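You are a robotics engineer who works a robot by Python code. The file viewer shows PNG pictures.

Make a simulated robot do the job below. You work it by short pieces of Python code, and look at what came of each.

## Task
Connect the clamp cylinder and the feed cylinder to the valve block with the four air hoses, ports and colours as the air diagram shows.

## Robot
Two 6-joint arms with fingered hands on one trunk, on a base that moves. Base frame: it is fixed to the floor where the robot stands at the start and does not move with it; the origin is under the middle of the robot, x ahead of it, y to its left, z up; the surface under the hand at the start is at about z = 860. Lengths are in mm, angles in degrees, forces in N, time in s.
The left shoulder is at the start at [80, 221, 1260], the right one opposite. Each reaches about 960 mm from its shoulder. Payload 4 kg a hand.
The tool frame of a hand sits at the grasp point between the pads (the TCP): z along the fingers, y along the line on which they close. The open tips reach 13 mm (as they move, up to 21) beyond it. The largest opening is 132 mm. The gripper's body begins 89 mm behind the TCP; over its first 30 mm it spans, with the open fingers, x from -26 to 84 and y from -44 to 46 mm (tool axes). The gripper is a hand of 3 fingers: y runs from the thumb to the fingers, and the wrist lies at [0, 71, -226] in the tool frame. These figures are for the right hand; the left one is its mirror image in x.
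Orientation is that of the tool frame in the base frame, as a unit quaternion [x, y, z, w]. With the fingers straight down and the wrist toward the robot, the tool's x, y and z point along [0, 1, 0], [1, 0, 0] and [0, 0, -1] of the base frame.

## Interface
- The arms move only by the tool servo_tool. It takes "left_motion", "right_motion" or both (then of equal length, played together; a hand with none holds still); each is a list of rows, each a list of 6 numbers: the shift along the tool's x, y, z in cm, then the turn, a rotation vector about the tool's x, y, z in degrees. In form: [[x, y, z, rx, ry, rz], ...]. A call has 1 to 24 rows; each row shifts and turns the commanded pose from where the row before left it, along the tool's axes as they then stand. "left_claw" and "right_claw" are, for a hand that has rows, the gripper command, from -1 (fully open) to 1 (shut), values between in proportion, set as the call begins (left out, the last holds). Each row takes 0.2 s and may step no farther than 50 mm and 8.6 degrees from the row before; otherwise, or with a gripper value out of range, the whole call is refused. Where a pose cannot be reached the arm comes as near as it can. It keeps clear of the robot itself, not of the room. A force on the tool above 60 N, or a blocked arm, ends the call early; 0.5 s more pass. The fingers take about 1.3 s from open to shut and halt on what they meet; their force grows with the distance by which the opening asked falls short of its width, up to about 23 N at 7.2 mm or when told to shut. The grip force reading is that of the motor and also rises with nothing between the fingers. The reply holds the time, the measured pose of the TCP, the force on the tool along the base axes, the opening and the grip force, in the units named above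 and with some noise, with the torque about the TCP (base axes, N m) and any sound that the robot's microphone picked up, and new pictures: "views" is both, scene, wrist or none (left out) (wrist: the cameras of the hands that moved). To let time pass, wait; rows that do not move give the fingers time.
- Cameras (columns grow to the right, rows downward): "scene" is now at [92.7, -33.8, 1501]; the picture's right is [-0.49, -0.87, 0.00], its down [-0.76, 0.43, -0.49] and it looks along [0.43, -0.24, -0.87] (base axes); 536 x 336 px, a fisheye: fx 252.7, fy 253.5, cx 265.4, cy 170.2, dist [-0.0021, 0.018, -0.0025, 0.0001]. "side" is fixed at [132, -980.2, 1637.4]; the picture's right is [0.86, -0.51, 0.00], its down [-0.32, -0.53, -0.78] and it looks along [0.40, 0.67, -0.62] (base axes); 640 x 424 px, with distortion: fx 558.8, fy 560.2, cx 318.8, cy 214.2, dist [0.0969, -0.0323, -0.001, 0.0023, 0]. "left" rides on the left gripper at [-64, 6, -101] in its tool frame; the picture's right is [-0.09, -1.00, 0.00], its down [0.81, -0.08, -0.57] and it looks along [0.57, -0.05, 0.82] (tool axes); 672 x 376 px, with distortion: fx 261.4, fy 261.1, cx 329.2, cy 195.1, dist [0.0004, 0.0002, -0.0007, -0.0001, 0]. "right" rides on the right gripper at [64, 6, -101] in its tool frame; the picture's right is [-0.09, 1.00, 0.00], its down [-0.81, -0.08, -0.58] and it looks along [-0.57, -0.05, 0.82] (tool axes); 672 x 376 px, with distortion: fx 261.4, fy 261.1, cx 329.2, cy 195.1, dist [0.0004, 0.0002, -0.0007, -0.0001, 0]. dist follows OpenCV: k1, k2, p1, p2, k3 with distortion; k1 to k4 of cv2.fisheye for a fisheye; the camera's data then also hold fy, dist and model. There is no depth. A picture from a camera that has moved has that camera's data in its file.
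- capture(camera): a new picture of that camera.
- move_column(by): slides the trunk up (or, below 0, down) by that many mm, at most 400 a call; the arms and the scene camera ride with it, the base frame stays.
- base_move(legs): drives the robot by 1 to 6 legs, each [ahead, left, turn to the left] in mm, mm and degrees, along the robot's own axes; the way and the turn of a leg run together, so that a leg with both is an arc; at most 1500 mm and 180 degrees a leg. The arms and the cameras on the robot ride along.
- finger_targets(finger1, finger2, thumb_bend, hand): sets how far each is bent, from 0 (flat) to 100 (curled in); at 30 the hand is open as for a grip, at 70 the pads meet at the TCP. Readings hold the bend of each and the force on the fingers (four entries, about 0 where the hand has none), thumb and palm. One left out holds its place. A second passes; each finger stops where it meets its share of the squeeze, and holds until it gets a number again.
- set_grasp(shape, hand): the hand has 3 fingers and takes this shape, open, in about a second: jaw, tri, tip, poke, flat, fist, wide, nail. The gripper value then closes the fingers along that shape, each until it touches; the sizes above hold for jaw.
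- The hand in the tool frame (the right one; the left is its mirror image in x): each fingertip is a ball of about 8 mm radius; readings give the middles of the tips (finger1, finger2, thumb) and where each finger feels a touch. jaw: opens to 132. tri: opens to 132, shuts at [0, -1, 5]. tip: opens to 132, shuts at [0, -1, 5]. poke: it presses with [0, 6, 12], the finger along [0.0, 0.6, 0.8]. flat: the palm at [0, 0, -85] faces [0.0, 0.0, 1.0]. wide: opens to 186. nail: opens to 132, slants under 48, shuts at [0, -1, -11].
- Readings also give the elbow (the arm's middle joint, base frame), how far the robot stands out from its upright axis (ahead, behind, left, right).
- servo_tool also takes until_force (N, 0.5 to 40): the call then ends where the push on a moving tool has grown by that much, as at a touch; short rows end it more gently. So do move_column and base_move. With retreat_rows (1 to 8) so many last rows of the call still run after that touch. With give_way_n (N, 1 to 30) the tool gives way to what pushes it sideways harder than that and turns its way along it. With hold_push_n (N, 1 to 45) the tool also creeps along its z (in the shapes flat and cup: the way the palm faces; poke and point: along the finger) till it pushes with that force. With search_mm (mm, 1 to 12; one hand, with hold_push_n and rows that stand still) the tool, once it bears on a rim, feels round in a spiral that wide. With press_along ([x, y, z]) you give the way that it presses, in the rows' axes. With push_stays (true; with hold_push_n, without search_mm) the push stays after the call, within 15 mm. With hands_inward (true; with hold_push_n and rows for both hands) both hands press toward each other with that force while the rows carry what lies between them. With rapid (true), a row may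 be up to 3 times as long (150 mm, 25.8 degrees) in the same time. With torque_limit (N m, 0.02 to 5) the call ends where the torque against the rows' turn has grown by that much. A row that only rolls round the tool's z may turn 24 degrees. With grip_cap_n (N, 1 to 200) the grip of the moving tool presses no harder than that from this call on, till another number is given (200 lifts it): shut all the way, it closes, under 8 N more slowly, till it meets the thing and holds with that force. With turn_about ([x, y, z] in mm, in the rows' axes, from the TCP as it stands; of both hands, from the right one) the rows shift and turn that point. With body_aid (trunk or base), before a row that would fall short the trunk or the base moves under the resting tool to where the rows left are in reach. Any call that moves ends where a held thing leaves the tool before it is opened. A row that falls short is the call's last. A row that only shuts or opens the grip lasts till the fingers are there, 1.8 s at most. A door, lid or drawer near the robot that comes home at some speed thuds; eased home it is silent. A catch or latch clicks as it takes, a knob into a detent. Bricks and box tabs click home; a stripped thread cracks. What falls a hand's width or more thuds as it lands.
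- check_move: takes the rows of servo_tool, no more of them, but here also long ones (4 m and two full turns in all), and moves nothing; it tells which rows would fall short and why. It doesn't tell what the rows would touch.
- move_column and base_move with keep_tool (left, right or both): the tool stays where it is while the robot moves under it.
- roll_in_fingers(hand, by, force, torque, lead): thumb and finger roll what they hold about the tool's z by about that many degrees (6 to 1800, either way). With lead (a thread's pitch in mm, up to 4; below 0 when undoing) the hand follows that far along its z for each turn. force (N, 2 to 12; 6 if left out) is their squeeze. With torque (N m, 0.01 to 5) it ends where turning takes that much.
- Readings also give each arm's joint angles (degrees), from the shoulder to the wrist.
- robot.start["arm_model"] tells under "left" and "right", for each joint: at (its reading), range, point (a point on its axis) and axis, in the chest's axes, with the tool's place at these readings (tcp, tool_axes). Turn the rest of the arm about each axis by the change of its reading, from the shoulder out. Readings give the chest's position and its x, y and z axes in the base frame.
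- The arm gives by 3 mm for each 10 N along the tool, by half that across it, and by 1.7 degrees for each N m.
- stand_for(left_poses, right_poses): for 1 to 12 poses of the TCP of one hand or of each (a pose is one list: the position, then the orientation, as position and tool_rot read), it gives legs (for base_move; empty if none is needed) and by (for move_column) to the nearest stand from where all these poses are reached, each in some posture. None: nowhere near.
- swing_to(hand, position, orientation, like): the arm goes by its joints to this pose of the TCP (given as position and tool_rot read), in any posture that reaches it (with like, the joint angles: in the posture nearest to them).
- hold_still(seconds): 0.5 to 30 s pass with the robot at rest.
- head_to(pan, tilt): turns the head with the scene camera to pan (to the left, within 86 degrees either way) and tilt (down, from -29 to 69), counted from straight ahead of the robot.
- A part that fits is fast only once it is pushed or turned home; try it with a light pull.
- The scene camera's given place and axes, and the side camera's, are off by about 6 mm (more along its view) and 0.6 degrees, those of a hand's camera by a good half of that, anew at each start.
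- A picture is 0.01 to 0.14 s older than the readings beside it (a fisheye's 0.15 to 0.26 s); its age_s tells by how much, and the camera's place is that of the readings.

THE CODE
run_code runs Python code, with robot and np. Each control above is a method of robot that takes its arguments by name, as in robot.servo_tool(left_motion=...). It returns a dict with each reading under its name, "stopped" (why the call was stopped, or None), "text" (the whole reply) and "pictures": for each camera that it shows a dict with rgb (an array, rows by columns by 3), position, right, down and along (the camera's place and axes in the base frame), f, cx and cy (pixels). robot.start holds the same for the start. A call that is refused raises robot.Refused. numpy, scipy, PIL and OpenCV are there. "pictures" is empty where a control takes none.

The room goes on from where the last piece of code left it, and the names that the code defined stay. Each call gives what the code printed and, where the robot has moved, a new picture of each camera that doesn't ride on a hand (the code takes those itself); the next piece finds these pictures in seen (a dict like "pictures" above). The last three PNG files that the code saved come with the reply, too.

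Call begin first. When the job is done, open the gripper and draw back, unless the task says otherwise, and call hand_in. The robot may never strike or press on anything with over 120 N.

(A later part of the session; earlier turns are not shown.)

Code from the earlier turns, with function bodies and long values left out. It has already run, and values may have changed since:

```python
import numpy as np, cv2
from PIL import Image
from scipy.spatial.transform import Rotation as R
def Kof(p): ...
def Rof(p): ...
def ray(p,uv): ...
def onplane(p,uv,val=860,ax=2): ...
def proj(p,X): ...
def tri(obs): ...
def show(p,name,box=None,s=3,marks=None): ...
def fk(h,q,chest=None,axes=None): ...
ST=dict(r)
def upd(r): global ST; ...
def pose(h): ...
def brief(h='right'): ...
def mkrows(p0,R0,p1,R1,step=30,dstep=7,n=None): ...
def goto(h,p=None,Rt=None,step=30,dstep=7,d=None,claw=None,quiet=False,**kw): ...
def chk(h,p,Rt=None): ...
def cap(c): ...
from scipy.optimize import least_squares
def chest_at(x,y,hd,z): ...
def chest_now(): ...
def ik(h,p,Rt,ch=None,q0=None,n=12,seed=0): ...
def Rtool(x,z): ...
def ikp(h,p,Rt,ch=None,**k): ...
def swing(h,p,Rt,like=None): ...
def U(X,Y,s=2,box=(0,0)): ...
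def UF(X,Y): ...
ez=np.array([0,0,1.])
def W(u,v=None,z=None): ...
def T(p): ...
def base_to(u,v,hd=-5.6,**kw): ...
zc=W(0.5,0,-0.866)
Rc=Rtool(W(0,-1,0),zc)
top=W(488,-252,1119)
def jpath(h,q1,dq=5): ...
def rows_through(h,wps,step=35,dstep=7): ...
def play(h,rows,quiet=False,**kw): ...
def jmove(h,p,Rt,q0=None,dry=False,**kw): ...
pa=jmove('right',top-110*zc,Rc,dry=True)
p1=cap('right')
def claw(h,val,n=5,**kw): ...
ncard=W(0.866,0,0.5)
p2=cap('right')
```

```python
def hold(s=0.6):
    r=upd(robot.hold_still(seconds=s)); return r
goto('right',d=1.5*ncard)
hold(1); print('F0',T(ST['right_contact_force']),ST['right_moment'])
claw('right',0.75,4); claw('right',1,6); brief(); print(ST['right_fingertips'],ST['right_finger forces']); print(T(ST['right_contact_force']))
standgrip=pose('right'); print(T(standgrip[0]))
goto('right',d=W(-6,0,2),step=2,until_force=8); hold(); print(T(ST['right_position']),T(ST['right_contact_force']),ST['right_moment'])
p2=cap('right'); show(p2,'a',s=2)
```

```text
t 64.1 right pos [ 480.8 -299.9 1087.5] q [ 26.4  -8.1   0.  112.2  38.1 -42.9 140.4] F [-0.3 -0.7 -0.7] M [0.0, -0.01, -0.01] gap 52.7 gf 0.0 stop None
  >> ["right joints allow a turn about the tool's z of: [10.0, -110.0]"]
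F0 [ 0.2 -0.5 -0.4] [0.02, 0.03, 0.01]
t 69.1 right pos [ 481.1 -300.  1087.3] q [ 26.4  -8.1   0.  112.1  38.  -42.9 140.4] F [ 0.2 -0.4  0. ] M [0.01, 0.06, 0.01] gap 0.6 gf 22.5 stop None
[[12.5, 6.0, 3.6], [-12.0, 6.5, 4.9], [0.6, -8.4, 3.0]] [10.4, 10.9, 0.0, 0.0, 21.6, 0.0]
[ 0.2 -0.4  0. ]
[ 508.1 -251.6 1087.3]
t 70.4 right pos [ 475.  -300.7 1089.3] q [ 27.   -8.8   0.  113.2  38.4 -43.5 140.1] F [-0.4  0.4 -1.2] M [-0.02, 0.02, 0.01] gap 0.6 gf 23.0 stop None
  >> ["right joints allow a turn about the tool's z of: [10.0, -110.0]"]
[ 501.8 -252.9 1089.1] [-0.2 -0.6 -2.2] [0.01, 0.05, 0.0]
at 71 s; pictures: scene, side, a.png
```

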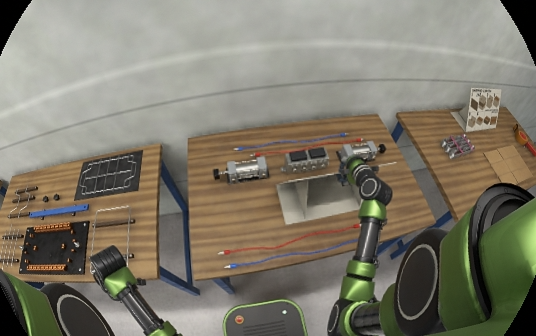

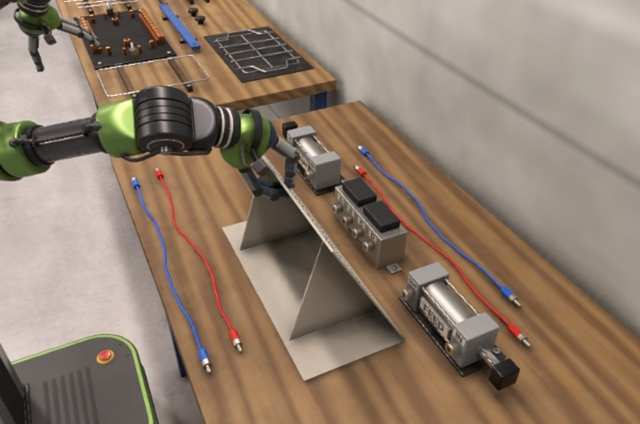

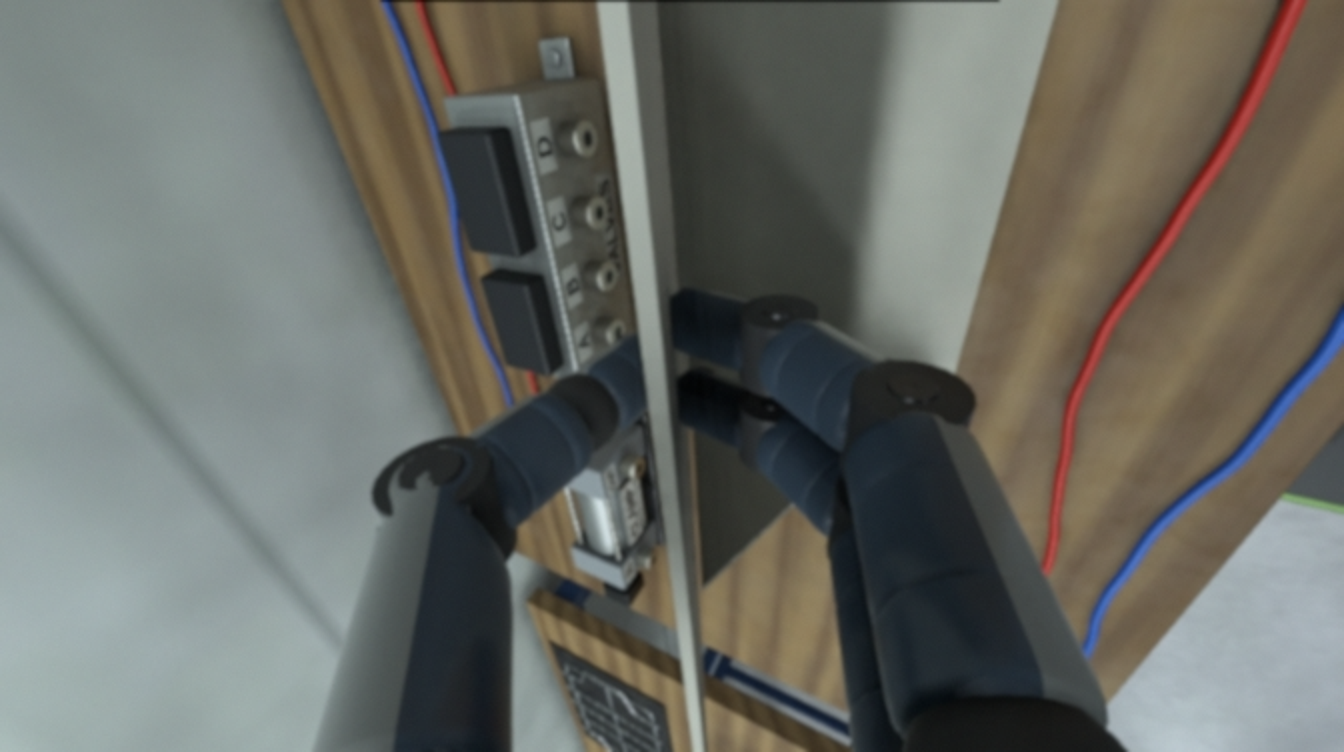

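```python
goto('right',W(492,-380,1088.5),Rc,step=5,until_force=5); print(T(ST['right_position']))
p2=cap('right'); show(p2,'a',s=2)
```

```text
t 77.8 right pos [ 452.2 -426.1 1090.5] q [ 44.5   1.1   0.  102.9  53.3 -55.  124.2] F [ 0.   0.5 -0.1] M [0.0, 0.04, 0.02] gap 0.3 gf 23.4 stop None
  >> ["right joints allow a turn about the tool's z of: [30.0, -100.0]"]
[ 491.6 -379.9 1090.5]
at 78 s; pictures: scene, side, a.png
```

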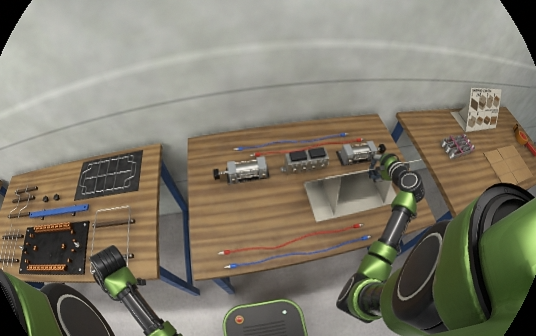

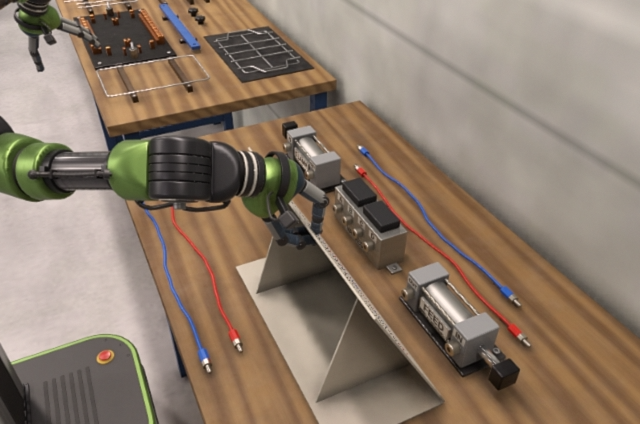

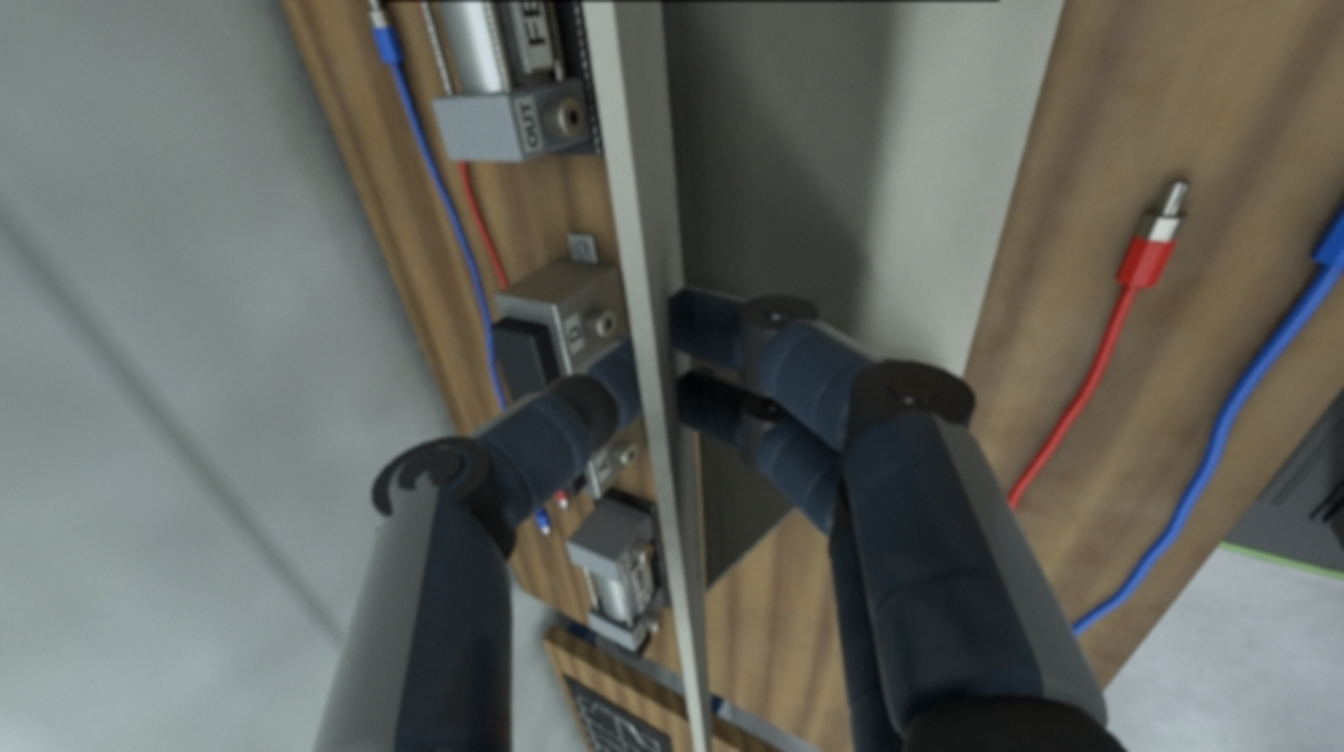

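```python
goto('right',W(492,-530,1088.5),Rc,step=5,until_force=5); print(T(ST['right_position']))
goto('right',W(494,-530,1086.5),Rc,step=1,until_force=3); hold(); print(T(ST['right_position']),T(ST['right_contact_force']))
p2=cap('right'); show(p2,'a',s=2)
```

```text
t 85.0 right pos [ 438.3 -573.1 1088.8] q [ 56.7  18.9   0.   79.2  62.7 -62.2 110.9] F [-0.1  0.9  0.4] M [-0.01, 0.04, 0.07] gap 0.0 gf 22.9 stop None
  >> ["right joints allow a turn about the tool's z of: [40.0, -110.0]"]
[ 492.1 -527.6 1088.8]
t 86.4 right pos [ 439.8 -576.  1088.2] q [ 56.6  19.3   0.   78.7  62.7 -62.  110.8] F [ 0.2 -0.1  1. ] M [-0.04, 0.02, 0.0] gap 0.0 gf 23.3 stop stopped in row 4 (right hand): the force on the tool changed by as much as was asked; the commanded pose now lies on the row's line, as far along as the tool got
  >> ["right joints allow a turn about the tool's z of: [40.0, -110.0]", "stopped in row 4 (right hand): the force on the tool changed by as much as was asked; the commanded pose now lies on the row's line, as far along as the tool got"]
[ 493.8 -530.3 1088.2] [-0.1 -1.6  1.5]
at 87 s; pictures: scene, side, a.png
```

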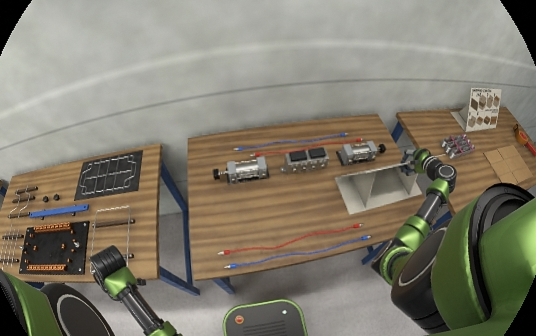

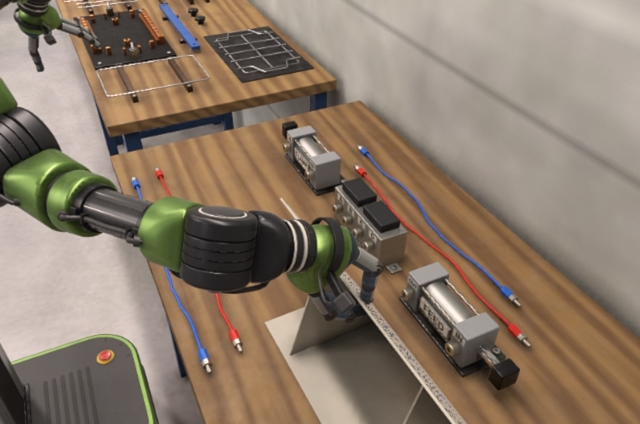

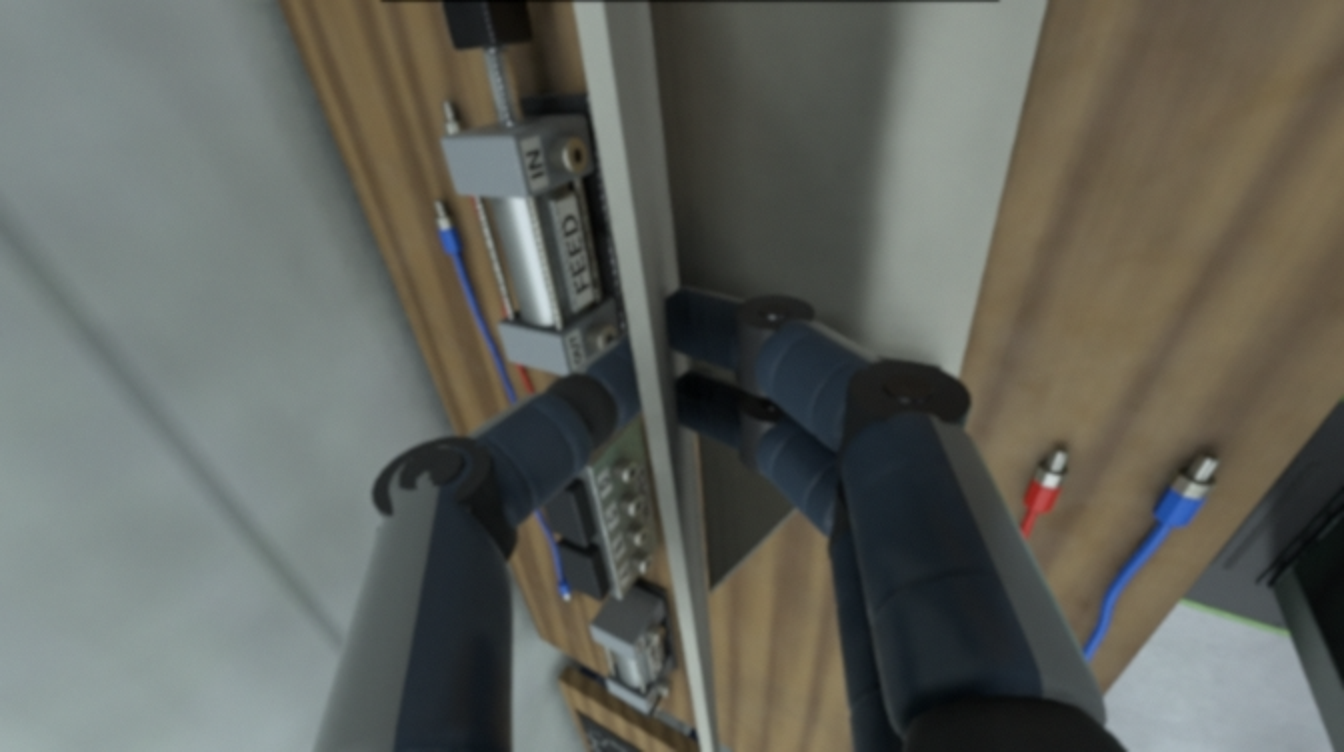

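```python
claw('right',0.2,5); 
goto('right',d=-110*zc,step=20)
def Rh(h,ang,tilt=0):
    # tool for a plug pointing at angle ang (deg, table frame, 0=+u), camera on the hose side
    d=W(np.cos(np.radians(ang)),np.sin(np.radians(ang)),0)
    Rm=Rtool(-d if h=='right' else d,[0,0,-1])
    return R.from_rotvec(np.radians(tilt)*np.cross(d,ez))*Rm
for nm,(u,v) in {'red1L':(360,205),'blue1L':(300,190)}.items():
    print(nm); ikp('right',W(u,v,870),Rh('right',90))
print('ins'); ikp('right',W(630,131,903),Rh('right',0))
for bu,bv in [(60,120),(60,220),(0,200)]:
    x,y,_=W(bu,bv,0); ch=chest_at(x,y,-5.6,1578); print(bu,bv)
    ikp('right',W(360,205,870),Rh('right',90),ch);ikp('right',W(630,131,903),Rh('right',0),ch)
```

```text
t 90.8 right pos [ 386.5 -571.2 1183.3] q [ 62.1  17.8   0.   97.1  59.6 -75.2 123.7] F [ 0.2 -0.2  0.4] M [-0.02, 0.01, 0.0] gap 51.8 gf 0.1 stop None
  >> ["right joints allow a turn about the tool's z of: [40.0, -60.0]"]
red1L
   q [-51.7   5.7   0.   71.2 142.5  55.8  67.4] elbow [  82.6  -57.8 1209.6] wrist [ 307.9  175.7 1095.5]
   q [ -51.7    5.7    0.    71.2  -37.5  -55.9 -112.6] elbow [  82.6  -57.8 1209.6] wrist [ 307.9  175.8 1095.6]
blue1L
   q [-57.8  -1.8   0.   79.9 141.3  60.5  72.1] elbow [  46.3  -91.5 1202.9] wrist [ 246.7  166.7 1095.5]
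   q [ -57.8   -1.8    0.    79.9  -38.6  -60.5 -107.9] elbow [  46.3  -91.4 1202.9] wrist [ 246.8  166.8 1095.6]
ins
   none
60 120
   q [-64.1  -3.8   0.   82.1 140.3  64.5  77.3] elbow [ 136.7 -103.1 1201.7] wrist [ 307.9  175.7 1095.6]
   q [ -64.1   -3.8    0.    82.1  -39.7  -64.5 -102.7] elbow [ 136.7 -103.  1201.7] wrist [ 307.9  175.8 1095.6]
   none
60 220
   q [-54.2 -16.7   0.   93.8 142.   57.5  69.5] elbow [  92.6  -67.8 1208.2] wrist [ 307.9  175.7 1095.5]
   q [ -54.2  -16.6    0.    93.8  -38.   -57.6 -110.5] elbow [  92.7  -67.8 1208.1] wrist [ 307.9  175.8 1095.6]
   q [-22.5  29.2   0.   42.7 143.6  89.9 118.5] elbow [ 346.5   48.3 1270. ] wrist [ 646.6  139.3 1128.6]
   q [-22.5  29.3   0.   42.7 -36.4 -89.9 -61.5] elbow [ 346.6   48.3 1270.1] wrist [ 646.7  139.3 1128.6]
0 200
   q [-47.3  -8.8   0.   87.  144.6  54.4  62.2] elbow [  63.4  -41.6 1201.9] wrist [ 307.9  175.8 1095.5]
   q [ -47.3   -8.7    0.    87.   -35.4  -54.4 -117.8] elbow [  63.4  -41.6 1201.9] wrist [ 307.9  175.8 1095.6]
   none
at 91 s; pictures: scene, side
```

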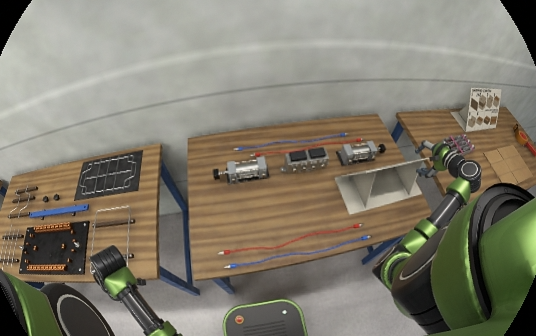

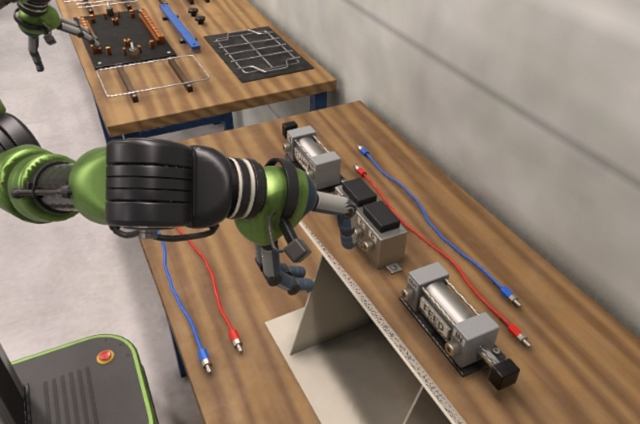

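```python
goto('right',d=[0,0,40])
goto('right',W(440,-250,1220))
base_to(60,260)
print(T(ST['right_position']))
tp=W(400,170,1050)
s=ikp('right',tp,Rh('right',75))
for q in s:
    pa=jpath('right',q); P=np.array([T(a[0]) for a in pa]); print(P.min(0),P.max(0))
print(T(ST['left_position']),T(ST['left_elbow']))
```

```text
t 91.7 right pos [ 386.3 -569.3 1224.3] q [ 62.1  20.    0.  101.   58.4 -78.4 129.1] F [ 0.4 -0.1  0.3] M [0.03, -0.01, 0.02] gap 51.8 gf 0.0 stop None
  >> ["right joints allow a turn about the tool's z of: [30.0, -60.0]"]
t 95.1 right pos [ 414.7 -293.3 1220.8] q [ 32.8 -10.2   0.  137.4  34.5 -64.9 151.4] F [ 0.4 -1.   0.2] M [0.02, -0.03, -0.01] gap 51.8 gf 0.1 stop None
  >> ["right joints allow a turn about the tool's z of: [10.0, -80.0]"]
base [ 21.  199.3] -5.8 stopped in leg 1: the robot was blocked (the scanner: something stands in the base's way); the commanded pose is now the measured one
[ 500.5 -164.8 1219.6]
   q [-42.2  -9.5   0.  117.8 147.2  84.9  53.2] elbow [  78.4  -45.6 1203.6] wrist [ 348.5  155.  1275.5]
   q [ -42.2   -9.5    0.   117.8  -32.8  -84.9 -126.8] elbow [  78.4  -45.5 1203.6] wrist [ 348.5  155.1 1275.6]
[ 400.  -146.8 1050. ] [ 628.7  170.  1365.9]
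[ 400.  -176.4 1050. ] [ 607.   198.9 1236.2]
[ 303.4  628.1 1050.1] [  10.9  359.1 1218.2]
at 100 s; pictures: scene, side
```

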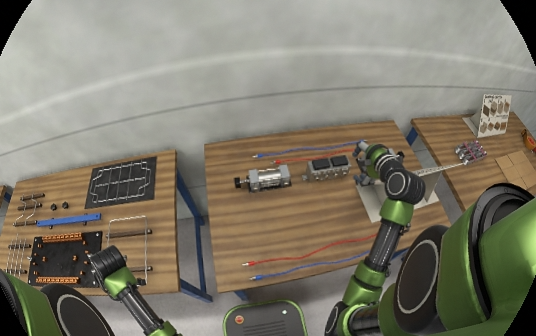

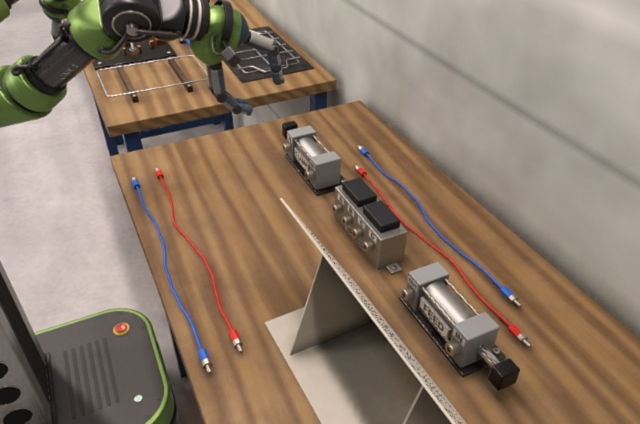

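```python
Rl=Rtool(W(0.3,-1,0),W(0.5,0,-1))
print(ST['left_joint angles'])
pl,Rl0=pose('left')
Rl=Rtool(W(-1,0,0),W(0.4,0,-1))
s=ikp('left',W(430,520,1190),Rl)
for q in s:
    pa=jpath('left',q); P=np.array([T(a[0]) for a in pa]); print(P.min(0),P.max(0))
```

```text
[33.0, -22.7, 0.0, 127.9, -28.4, -110.9, -34.9]
   none
at 100 s; pictures: none, as the robot has not moved
```

```python
for tl in (0.6,0.9,1.3):
  for pp in (W(500,520,1190),W(560,520,1190)):
    print(tl,T(pp)); s=ikp('left',pp,Rtool(W(0,1,0)+W(1,0,0),W(tl,0,-1)),q0=ST['left_joint angles'])
    for q in s:
        pa=jpath('left',q); P=np.array([T(a[0]) for a in pa]); print(P.min(0),P.max(0))
```

```text
0.6 [ 500.  520. 1190.]
   none
0.6 [ 560.  520. 1190.]
   none
0.9 [ 500.  520. 1190.]
   none
0.9 [ 560.  520. 1190.]
   q [   9.4    4.1    0.   124.9  -23.2 -115.   -50. ] elbow [ 205.5  412.7 1208.4] wrist [ 494.5  431.7 1394.3]
[ 350.   520.2 1067.6] [ 560.1  624.2 1189.4]
1.3 [ 500.  520. 1190.]
   q [  13.7  -10.9    0.   137.   -15.6 -104.7  -42.7] elbow [ 107.8  403.7 1204.3] wrist [ 403.5  445.9 1375.4]
[ 359.8  520.  1079.9] [ 500.   614.3 1190. ]
1.3 [ 560.  520. 1190.]
   q [  11.2   -1.9    0.   128.2  -16.6 -105.4  -40.7] elbow [ 166.3  410.9 1203.6] wrist [ 463.2  440.1 1375.4]
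[ 359.6  520.  1071.3] [ 560.   622.1 1190. ]
at 100 s; pictures: none, as the robot has not moved
```

```python
jmove('left',W(500,520,1190),Rtool(W(1,1,0),W(1.3,0,-1)))
s=ik('right',tp,Rh('right',75),q0=[-42,-9,0,118,-33,-85,-127])
pa=jpath('right',s[0])
for a in pa[::6]: print(T(a[0]))
```

```text
target q [  13.7  -10.9    0.   137.   -15.6 -104.7  -42.7] tcp range [ 359.8  520.  1079.9] [ 500.   614.3 1190. ]
  >> ['stops so far: 1']
t 103.0 left pos [ 548.8  471.  1190.6] q [  13.9  -11.1    0.   137.5  -15.7 -105.   -42.6] F [ 0.2 -0.4  0.3] M [0.02, 0.0, -0.01] gap 131.5 gf 0.0 stop None
[ 500.6 -167.  1216.2]
[ 516.7 -176.8 1205. ]
[ 546.4 -164.8 1215.2]
[ 580.9 -119.3 1230.9]
[ 604.5  -42.1 1235.4]
[ 602.6   50.7 1217.9]
[ 570.   134.3 1178.2]
[ 514.5  186.7 1126.2]
[ 453.4  198.  1078.7]
[ 405.7  175.6 1051.7]
at 103 s; pictures: scene, side
```

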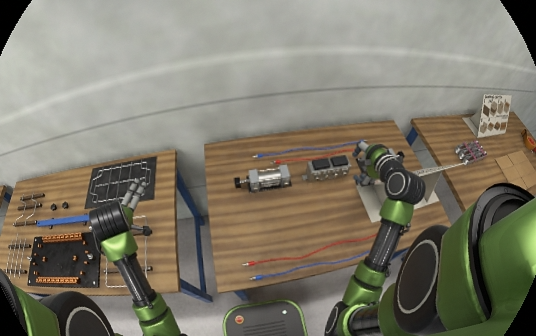

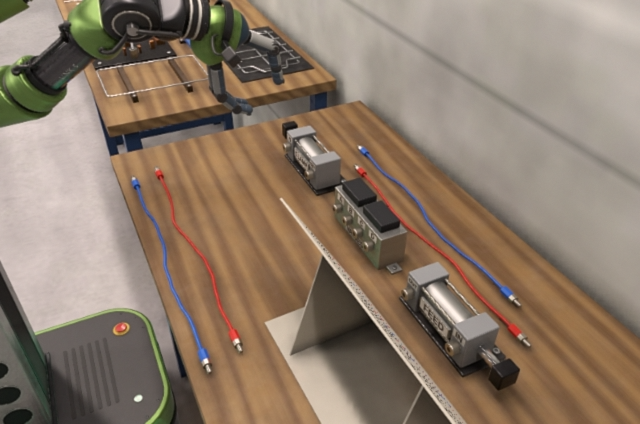

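```python
jmove('right',W(430,150,1120),Rh('right',50),q0=[-42,-9,0,118,-33,-85,-127])
r=upd(robot.move_column(by=-110)); brief(); print(ST['chest position'])
ikp('right',W(630,131,903),Rh('right',0),q0=ST['right_joint angles']);ikp('right',W(560,131,960),Rh('right',0),q0=ST['right_joint angles']);ikp('right',W(360,205,870),Rh('right',90),q0=ST['right_joint angles'])
```

```text
target q [ -38.3   -0.2    0.   120.7  -40.9 -106.1 -118.6] tcp range [ 430.  -183.5 1120. ] [ 614.8  160.  1249.2]
  >> ['stops so far: 1']
  >> ['stops so far: 1']
  >> ['stops so far: 1']
t 115.7 right pos [ 441.   108.4 1120.4] q [ -38.4   -0.5    0.   121.4  -40.9 -106.5 -118.5] F [-0.1 -0.3 -0.3] M [0.02, 0.0, 0.01] gap 51.8 gf 0.1 stop None
t 117.7 right pos [ 441.5  108.7 1012.2] q [ -38.5   -0.5    0.   121.4  -40.9 -106.4 -118.3] F [-0.7 -0.6 -0.7] M [-0.01, -0.04, 0.04] gap 51.8 gf 0.1 stop None
[43.5, 197.6, 1469.7]
   q [ -22.8   32.2    0.    56.8  -37.5 -103.6  -71.5] elbow [ 320.8   38.5 1172.9] wrist [ 646.7  139.3 1128.6]
   none
   q [ -50.3  -13.6    0.   109.7  -31.5  -70.9 -126. ] elbow [  63.1  -65.9 1096.6] wrist [ 308.   175.8 1095.6]
at 118 s; pictures: scene, side
```

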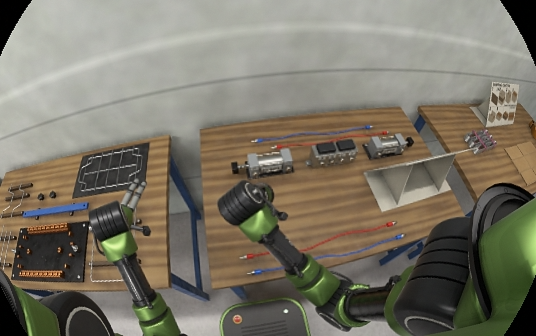

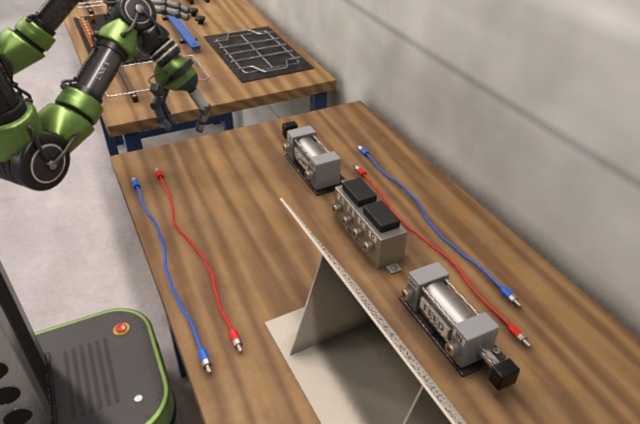

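```python
def qs(h,poses,ch,q0):
    out=[]
    for p,Rt in poses:
        s=ik(h,p,Rt,ch,q0=q0); out.append('none' if not s else '%d/%d/%d'%(s[0][3],s[0][5],s[0][6]))
    return out
c,ax=chest_now()
for z in (1470,1490,1510,1530,1550):
    ch=(np.array([c[0],c[1],z]),ax)
    print(z,qs('right',[(W(640,131,903),Rh('right',0)),(W(570,131,903),Rh('right',0)),(W(570,131,960),Rh('right',0)),(W(640,2,903),Rh('right',0)),(W(570,2,903),Rh('right',0)),(W(570,2,950),Rh('right',0))],ch,[-22,32,0,57,-37,-103,-71]))
```

```text
1470 ['53/-102/-70', '73/-109/-73', 'none', '65/-98/-83', '83/-103/-86', '90/-109/-91']
1490 ['48/-98/-68', '69/-107/-71', '79/-114/-77', '61/-95/-81', '79/-100/-84', '87/-106/-89']
1510 ['42/-95/-65', '65/-104/-68', '76/-112/-75', '56/-92/-79', '76/-98/-82', '84/-104/-87']
1530 ['34/-90/-62', '61/-101/-66', '72/-109/-72', '51/-89/-76', '72/-95/-79', '81/-101/-85']
1550 ['20/-84/-57', '56/-98/-64', '69/-106/-70', '45/-85/-73', '68/-92/-77', '77/-99/-83']
at 118 s; pictures: none, as the robot has not moved
```

```python
upd(robot.move_column(by=50))
claw('right',-0.3,3)
def snap(h):
    r=upd(robot.capture(camera=h)); p=r['pictures'][h]; p=dict(p); p['tp'],p['tR']=pose(h); return p
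jmove('right',W(590,70,960),Rh('right',0)); hold(0.6)
SV=[snap('right')]
for pp in (W(600,131,915),W(560,131,905),W(560,66,905),W(560,2,905),W(600,2,915)):
    goto('right',pp,Rh('right',0),quiet=True); hold(0.6); SV.append(snap('right')); print(T(SV[-1]['tp']))
print(SV[0].keys())
show(SV[0],'a',s=2);show(SV[1],'b',s=2);show(SV[3],'c',s=2)
```

```text
target q [ -18.2   21.3    0.    75.2  -39.6 -106.6  -80.1] tcp range [444.8  70.  960. ] [ 590.   150.9 1049.7]
  >> ['stops so far: 1']
t 122.7 right pos [595.9  11.9 959.7] q [ -18.4   21.     0.    76.   -39.9 -106.8  -80.2] F [-0.2  0.3 -0.1] M [0.0, 0.03, 0.02] gap 85.6 gf 0.1 stop None
[600.3 129.2 916.1]
[559.1 131.1 906.6]
[561.3  66.4 904.5]
[559.9   2.1 905.1]
[599.6   2.8 915.8]
dict_keys(['position', 'right', 'down', 'along', 'f', 'cx', 'cy', 'fy', 'dist', 'model', 'age_s', 'rgb', 'tp', 'tR'])
at 133 s; pictures: scene, side, a.png, b.png, c.png
```

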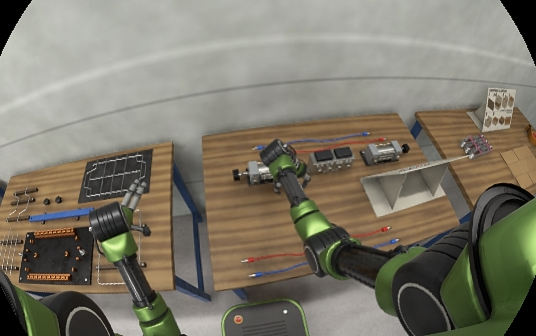

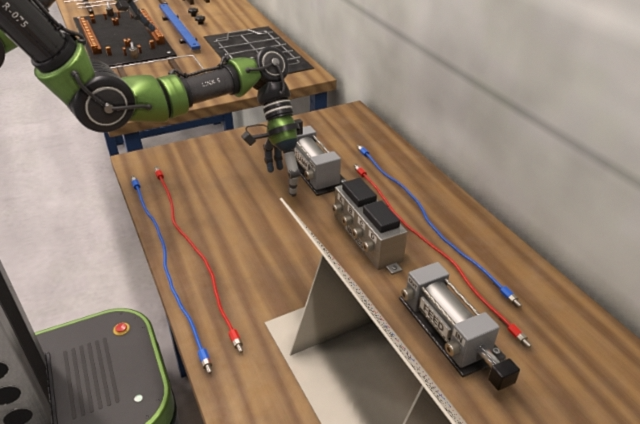

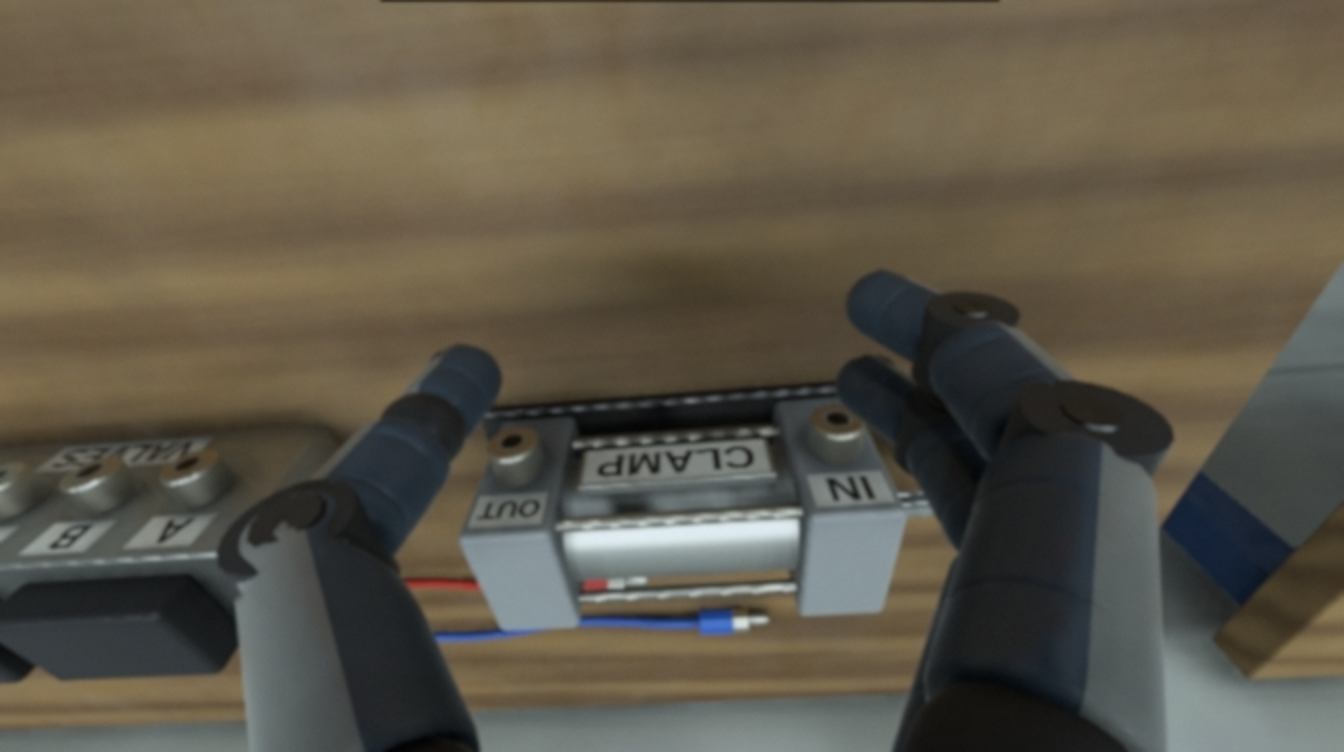

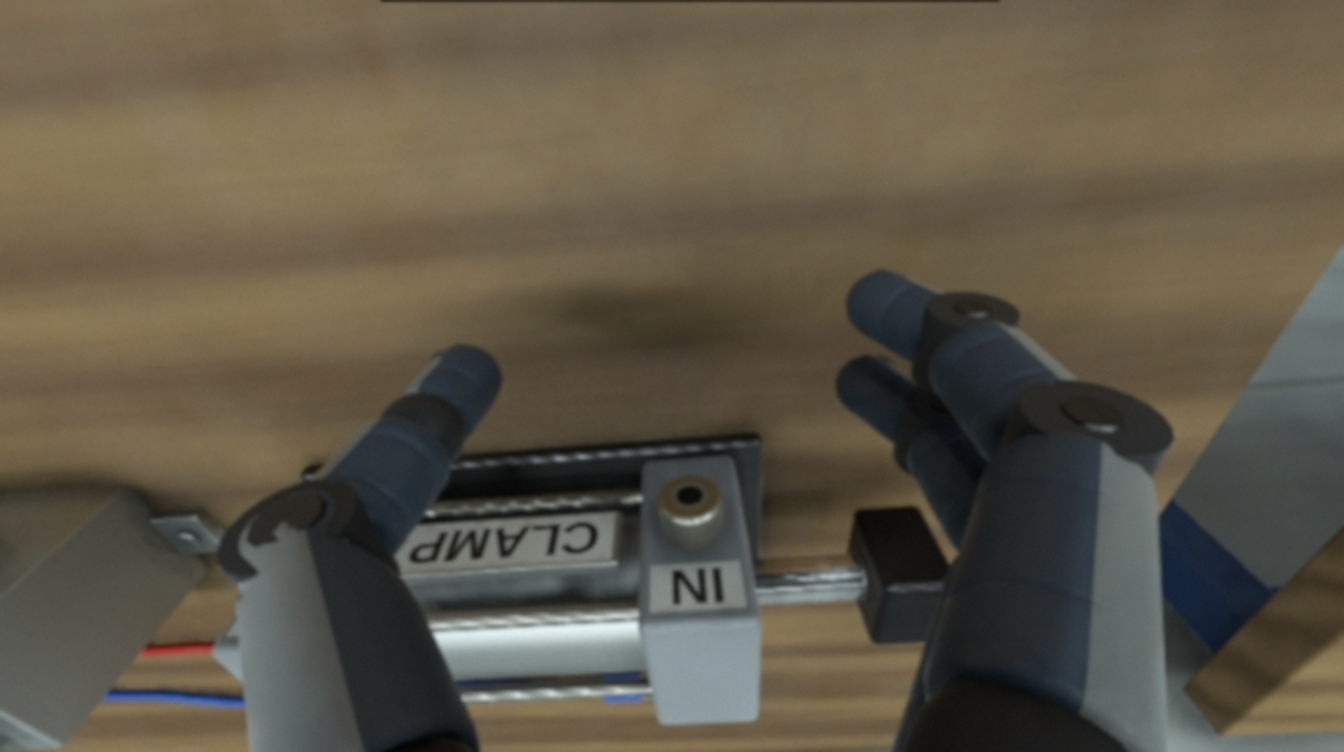

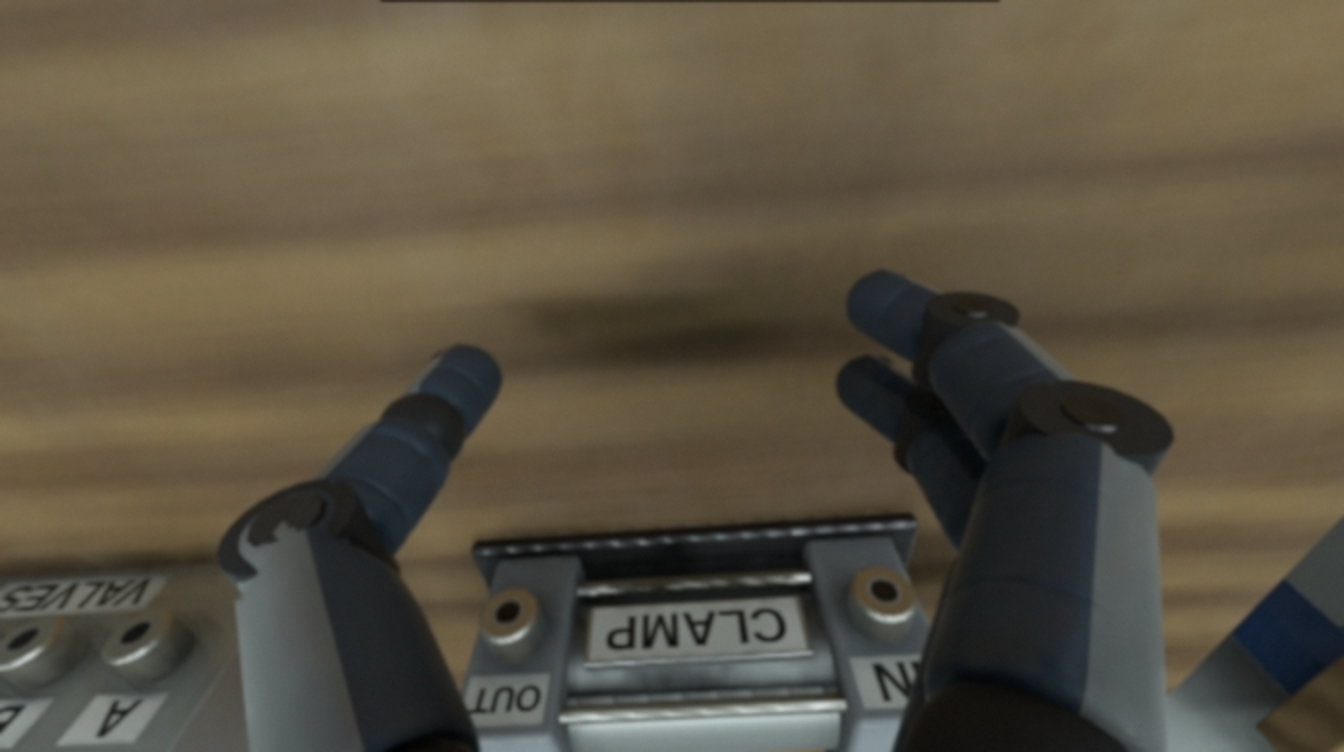

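```python
for pp,ang,tl in [(W(560,20,940),-35,0),(W(570,-80,930),-25,10),(W(570,-160,915),0,0),(W(570,-120,935),-35,0),(W(570,-60,935),35,0),(W(570,40,935),40,0),(W(590,70,940),0,20),(W(590,100,950),-20,25)]:
    Rt=Rh('right',ang,tl)
    if not ik('right',pp,Rt,q0=ST['right_joint angles']): print('skip',T(pp)); continue
    goto('right',pp,Rt,quiet=True); hold(0.6); SV.append(snap('right')); print(T(SV[-1]['tp']),ST['stopped'])
def darkdot(p,uv,rad=7):
    g=cv2.GaussianBlur(p['rgb'].astype(np.float32).mean(2),(0,0),0.8)
    x,y=int(round(uv[0])),int(round(uv[1]))
    if x<rad+9 or y<rad+9 or x>g.shape[1]-rad-10 or y>g.shape[0]-rad-10: return None
    dog=cv2.GaussianBlur(g,(0,0),2)-cv2.GaussianBlur(g,(0,0),6)
    w=dog[y-rad:y+rad+1,x-rad:x+rad+1]; j,i=np.unravel_index(w.argmin(),w.shape); x+=i-rad;y+=j-rad
    w=g[y-9:y+10,x-9:x+10]; lo=w[8:11,8:11].min(); thr=lo+0.45*(np.percentile(w,60)-lo)
    m=(w<thr).astype(np.uint8); n,lab=cv2.connectedComponents(m,connectivity=4); l=lab[9,9]
    if l==0: return None
    mm=(lab==l); 
    if mm[0].any() or mm[-1].any() or mm[:,0].any() or mm[:,-1].any(): return None
    wt=(thr-w)*mm; yy,xx=np.mgrid[-9:10,-9:10]
    return np.array([x+(wt*xx).sum()/wt.sum(),y+(wt*yy).sum()/wt.sum()])
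X,e=tri([(SV[0],U(837,419)),(SV[1],U(689,495)),(SV[3],U(883,591))]);print(T(X),e)
X,e=tri([(SV[0],U(511,441)),(SV[3],U(507,612))]);print(T(X),e)
X,e=tri([(SV[0],U(186,464)),(SV[3],U(136,633))]);print(T(X),e)
```

```text
skip [560.  20. 940.]
[570.7 -80.4 929.5] None
[ 569.3 -162.1  915.1] None
[ 570.2 -118.   934.8] None
[572.  -60.9 934.1] None
[569.6  40.7 935.9] None
[590.7  69.8 938.5] None
[589.4 100.4 952.8] None
[658.5 133.2 899.9] [0.6758365657775489, 0.6988464406563945, 0.8159693201024237]
[661.6   2.8 897.2] [0.22719222418812485, 0.2271922241881176]
[ 662.7 -138.7  896.9] [0.007060916487020222, 0.007060916486952136]
at 149 s; pictures: scene, side
```

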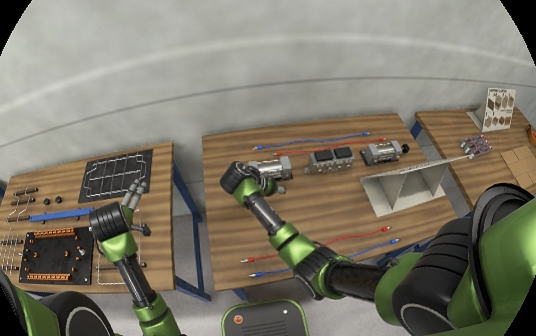

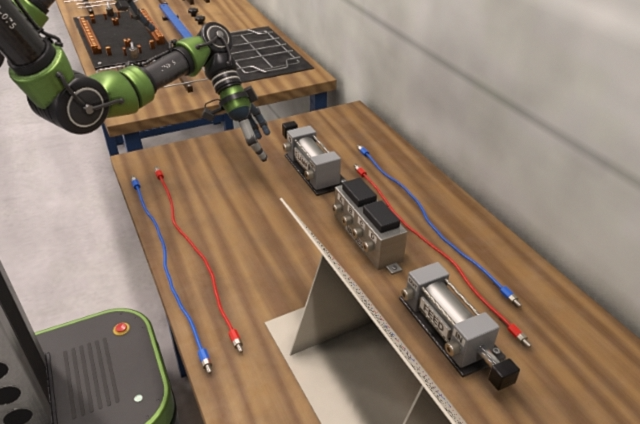

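```python
PORT={'cIN':W(660,133,899),'cOUT':W(660,3,899),'A':W(660,-137,899),'B':W(660,-181,899),'C':W(660,-225,899),'D':W(660,-269,899)}
OBS=[];tiles=[]
for i,p in enumerate(SV):
    for k,X in PORT.items():
        if (X-p['position'])@p['along']<30: continue
        uv=proj(p,X); d=darkdot(p,uv)
        if d is None: continue
        OBS.append((i,k,d)); x,y=np.round(d).astype(int)
        t=cv2.resize(cv2.copyMakeBorder(p['rgb'],30,30,30,30,0)[y+10:y+51,x+10:x+51],(123,123),interpolation=cv2.INTER_CUBIC).copy()
        cv2.drawMarker(t,(int(round((d[0]-x+20.5)*3-.5)),int(round((d[1]-y+20.5)*3-.5))),(0,255,0),0,6,1)
        cv2.putText(t,'%d:%d %s'%(len(OBS)-1,i,k),(2,12),0,0.4,(255,255,0)); tiles.append(t)
def sheet(tiles,name,nc=10):
    tiles=list(tiles)
    while len(tiles)%nc: tiles.append(tiles[0]*0)
    Image.fromarray(np.vstack([np.hstack(tiles[i:i+nc]) for i in range(0,len(tiles),nc)])).save(name+'.png')
sheet(tiles,'a')
for p in SV[:4]: print(p['tR'].inv().apply(p['position']-p['tp']))
```

```text
[  64.8    6.5 -100.2]
[  65.     5.1 -100.5]
[ 64.4   4.7 -99.6]
[  66.7    5.7 -100.1]
at 149 s; pictures: a.png
```

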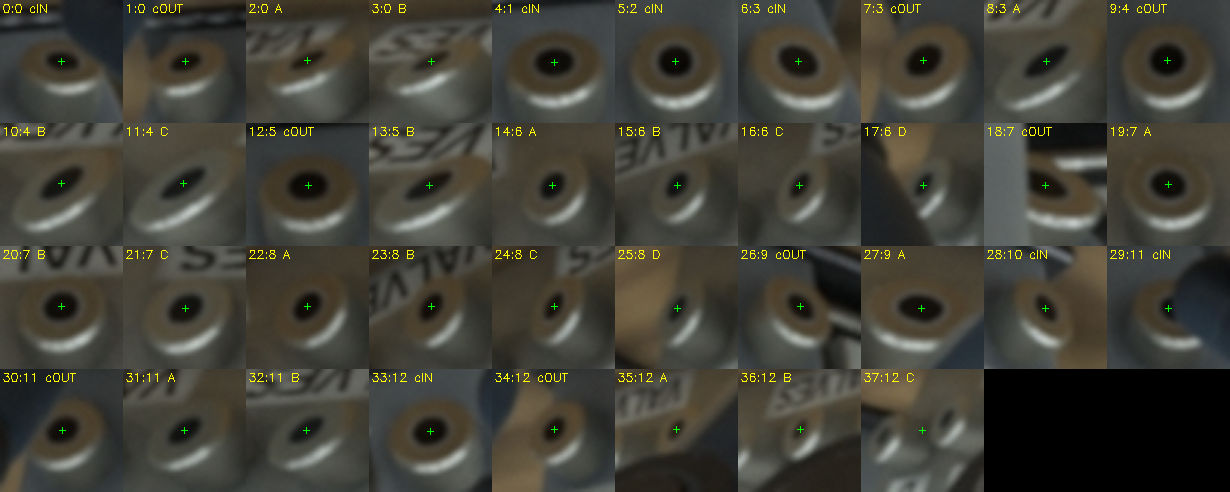

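```python
bad={18,29,37}
OB=[o for j,o in enumerate(OBS) if j not in bad]
names=list(PORT)
def corr(p,x):
    q=dict(p); Rm=Rof(p); U_,_,Vt=np.linalg.svd(Rm); Rm=U_@Vt
    q['position']=p['position']+Rm@x[:3]; Rn=Rm@R.from_rotvec(np.radians(x[3:6])).as_matrix()
    q['right'],q['down'],q['along']=Rn.T; return q
def bundle(views,obs,init,extra=None):
    names=list(init)
    def f(x):
        res=[]; cv=[corr(p,x[:6]) for p in views]
        for i,k,d in obs:
            j=names.index(k); res+=list(proj(cv[i],x[6+3*j:9+3*j])-d)
        return np.r_[np.array(res)/0.7,x[:3]/3,x[3:6]/0.4]
    x0=np.r_[np.zeros(6),np.concatenate([init[k] for k in names])]
    s=least_squares(f,x0,loss='soft_l1'); cov=np.linalg.inv(s.jac.T@s.jac)
    return s.x[:6],{k:s.x[6+3*j:9+3*j] for j,k in enumerate(names)},s.fun[:-6].reshape(-1,2)*0.7,np.sqrt(np.diag(cov))
xr,PP,res,sdv=bundle(SV,OB,PORT)
np.set_printoptions(precision=2)
print(xr,sdv[:9]); print('rms',res.std())
for k in PP: print(k,T(PP[k]))
for i in range(len(SV)): print(i,np.array([res[j] for j,o in enumerate(OB) if o[0]==i]).ravel())
```

```text
[-3.03 -1.12 -6.63  0.19  0.18 -0.18] [0.99 0.97 1.04 0.23 0.21 0.1  1.21 0.7  1.5 ]
rms 0.5525791113108962
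cIN [653.65 131.35 903.76]
cOUT [654.77   1.93 902.72]
A [ 655.91 -137.29  902.89]
B [ 656.46 -181.08  902.42]
C [ 657.48 -225.47  901.97]
D [ 658.06 -270.24  901.76]
0 [-0.82  0.13 -0.29 -0.43  0.05 -0.44  0.74 -0.52]
1 [ 1.15 -0.27]
2 [-0.05 -0.06]
3 [-1.3   1.5   0.21  0.18  0.22  0.84]
4 [-0.86  0.94 -0.71  0.64 -0.18  0.56]
5 [-0.13  0.38 -1.45  0.32]
6 [-0.35  0.18 -0.1  -0.04  0.17 -0.13 -0.07 -0.03]
7 [-0.21 -0.04 -0.07 -0.43 -0.29 -0.43]
8 [ 0.02 -0.04  0.29 -0.37  0.48 -0.25  0.07  0.02]
9 [ 0.43 -0.26  0.26 -0.25]
10 [1.34 0.33]
11 [ 0.73 -0.14  0.24  0.58  1.24  0.2 ]
12 [-0.04 -0.54  0.01 -1.08 -0.38 -0.25 -0.04 -0.49]
at 149 s; pictures: none, as the robot has not moved
```

```python
CAL={'right':xr,'left':np.zeros(6)}
def look(h):
    hold(0.5); return corr(snap(h),CAL[h])
jmove('right',W(350,190,960),Rh('right',90))
L1=look('right'); show(L1,'a',s=2)
goto('right',W(350,215,905),Rh('right',90)); L2=look('right'); show(L2,'b',s=2)
```

```text
target q [ -49.7   -16.09    0.    118.52  -30.31  -76.01 -129.87] tcp range [350.   115.29 931.52] [574.23 195.63 960.  ]
  >> ['stops so far: 1']
t 153.3 right pos [367.1 156.2 957.3] q [ -50.1  -16.     0.   118.   -30.7  -75.9 -129.1] F [-0.2  1.   0.2] M [-0.03, -0.01, 0.0] gap 85.6 gf 0.0 stop None
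t 155.5 right pos [370.9 177.8 903.9] q [ -53.   -13.4    0.   107.1  -33.3  -69.9 -122.3] F [0.3 0.6 0.1] M [0.02, -0.02, -0.02] gap 85.6 gf 0.0 stop None
  >> ["right joints allow a turn about the tool's z of: [70.0, -30.0]", 'stops so far: 1']
at 156 s; pictures: scene, side, a.png, b.png
```

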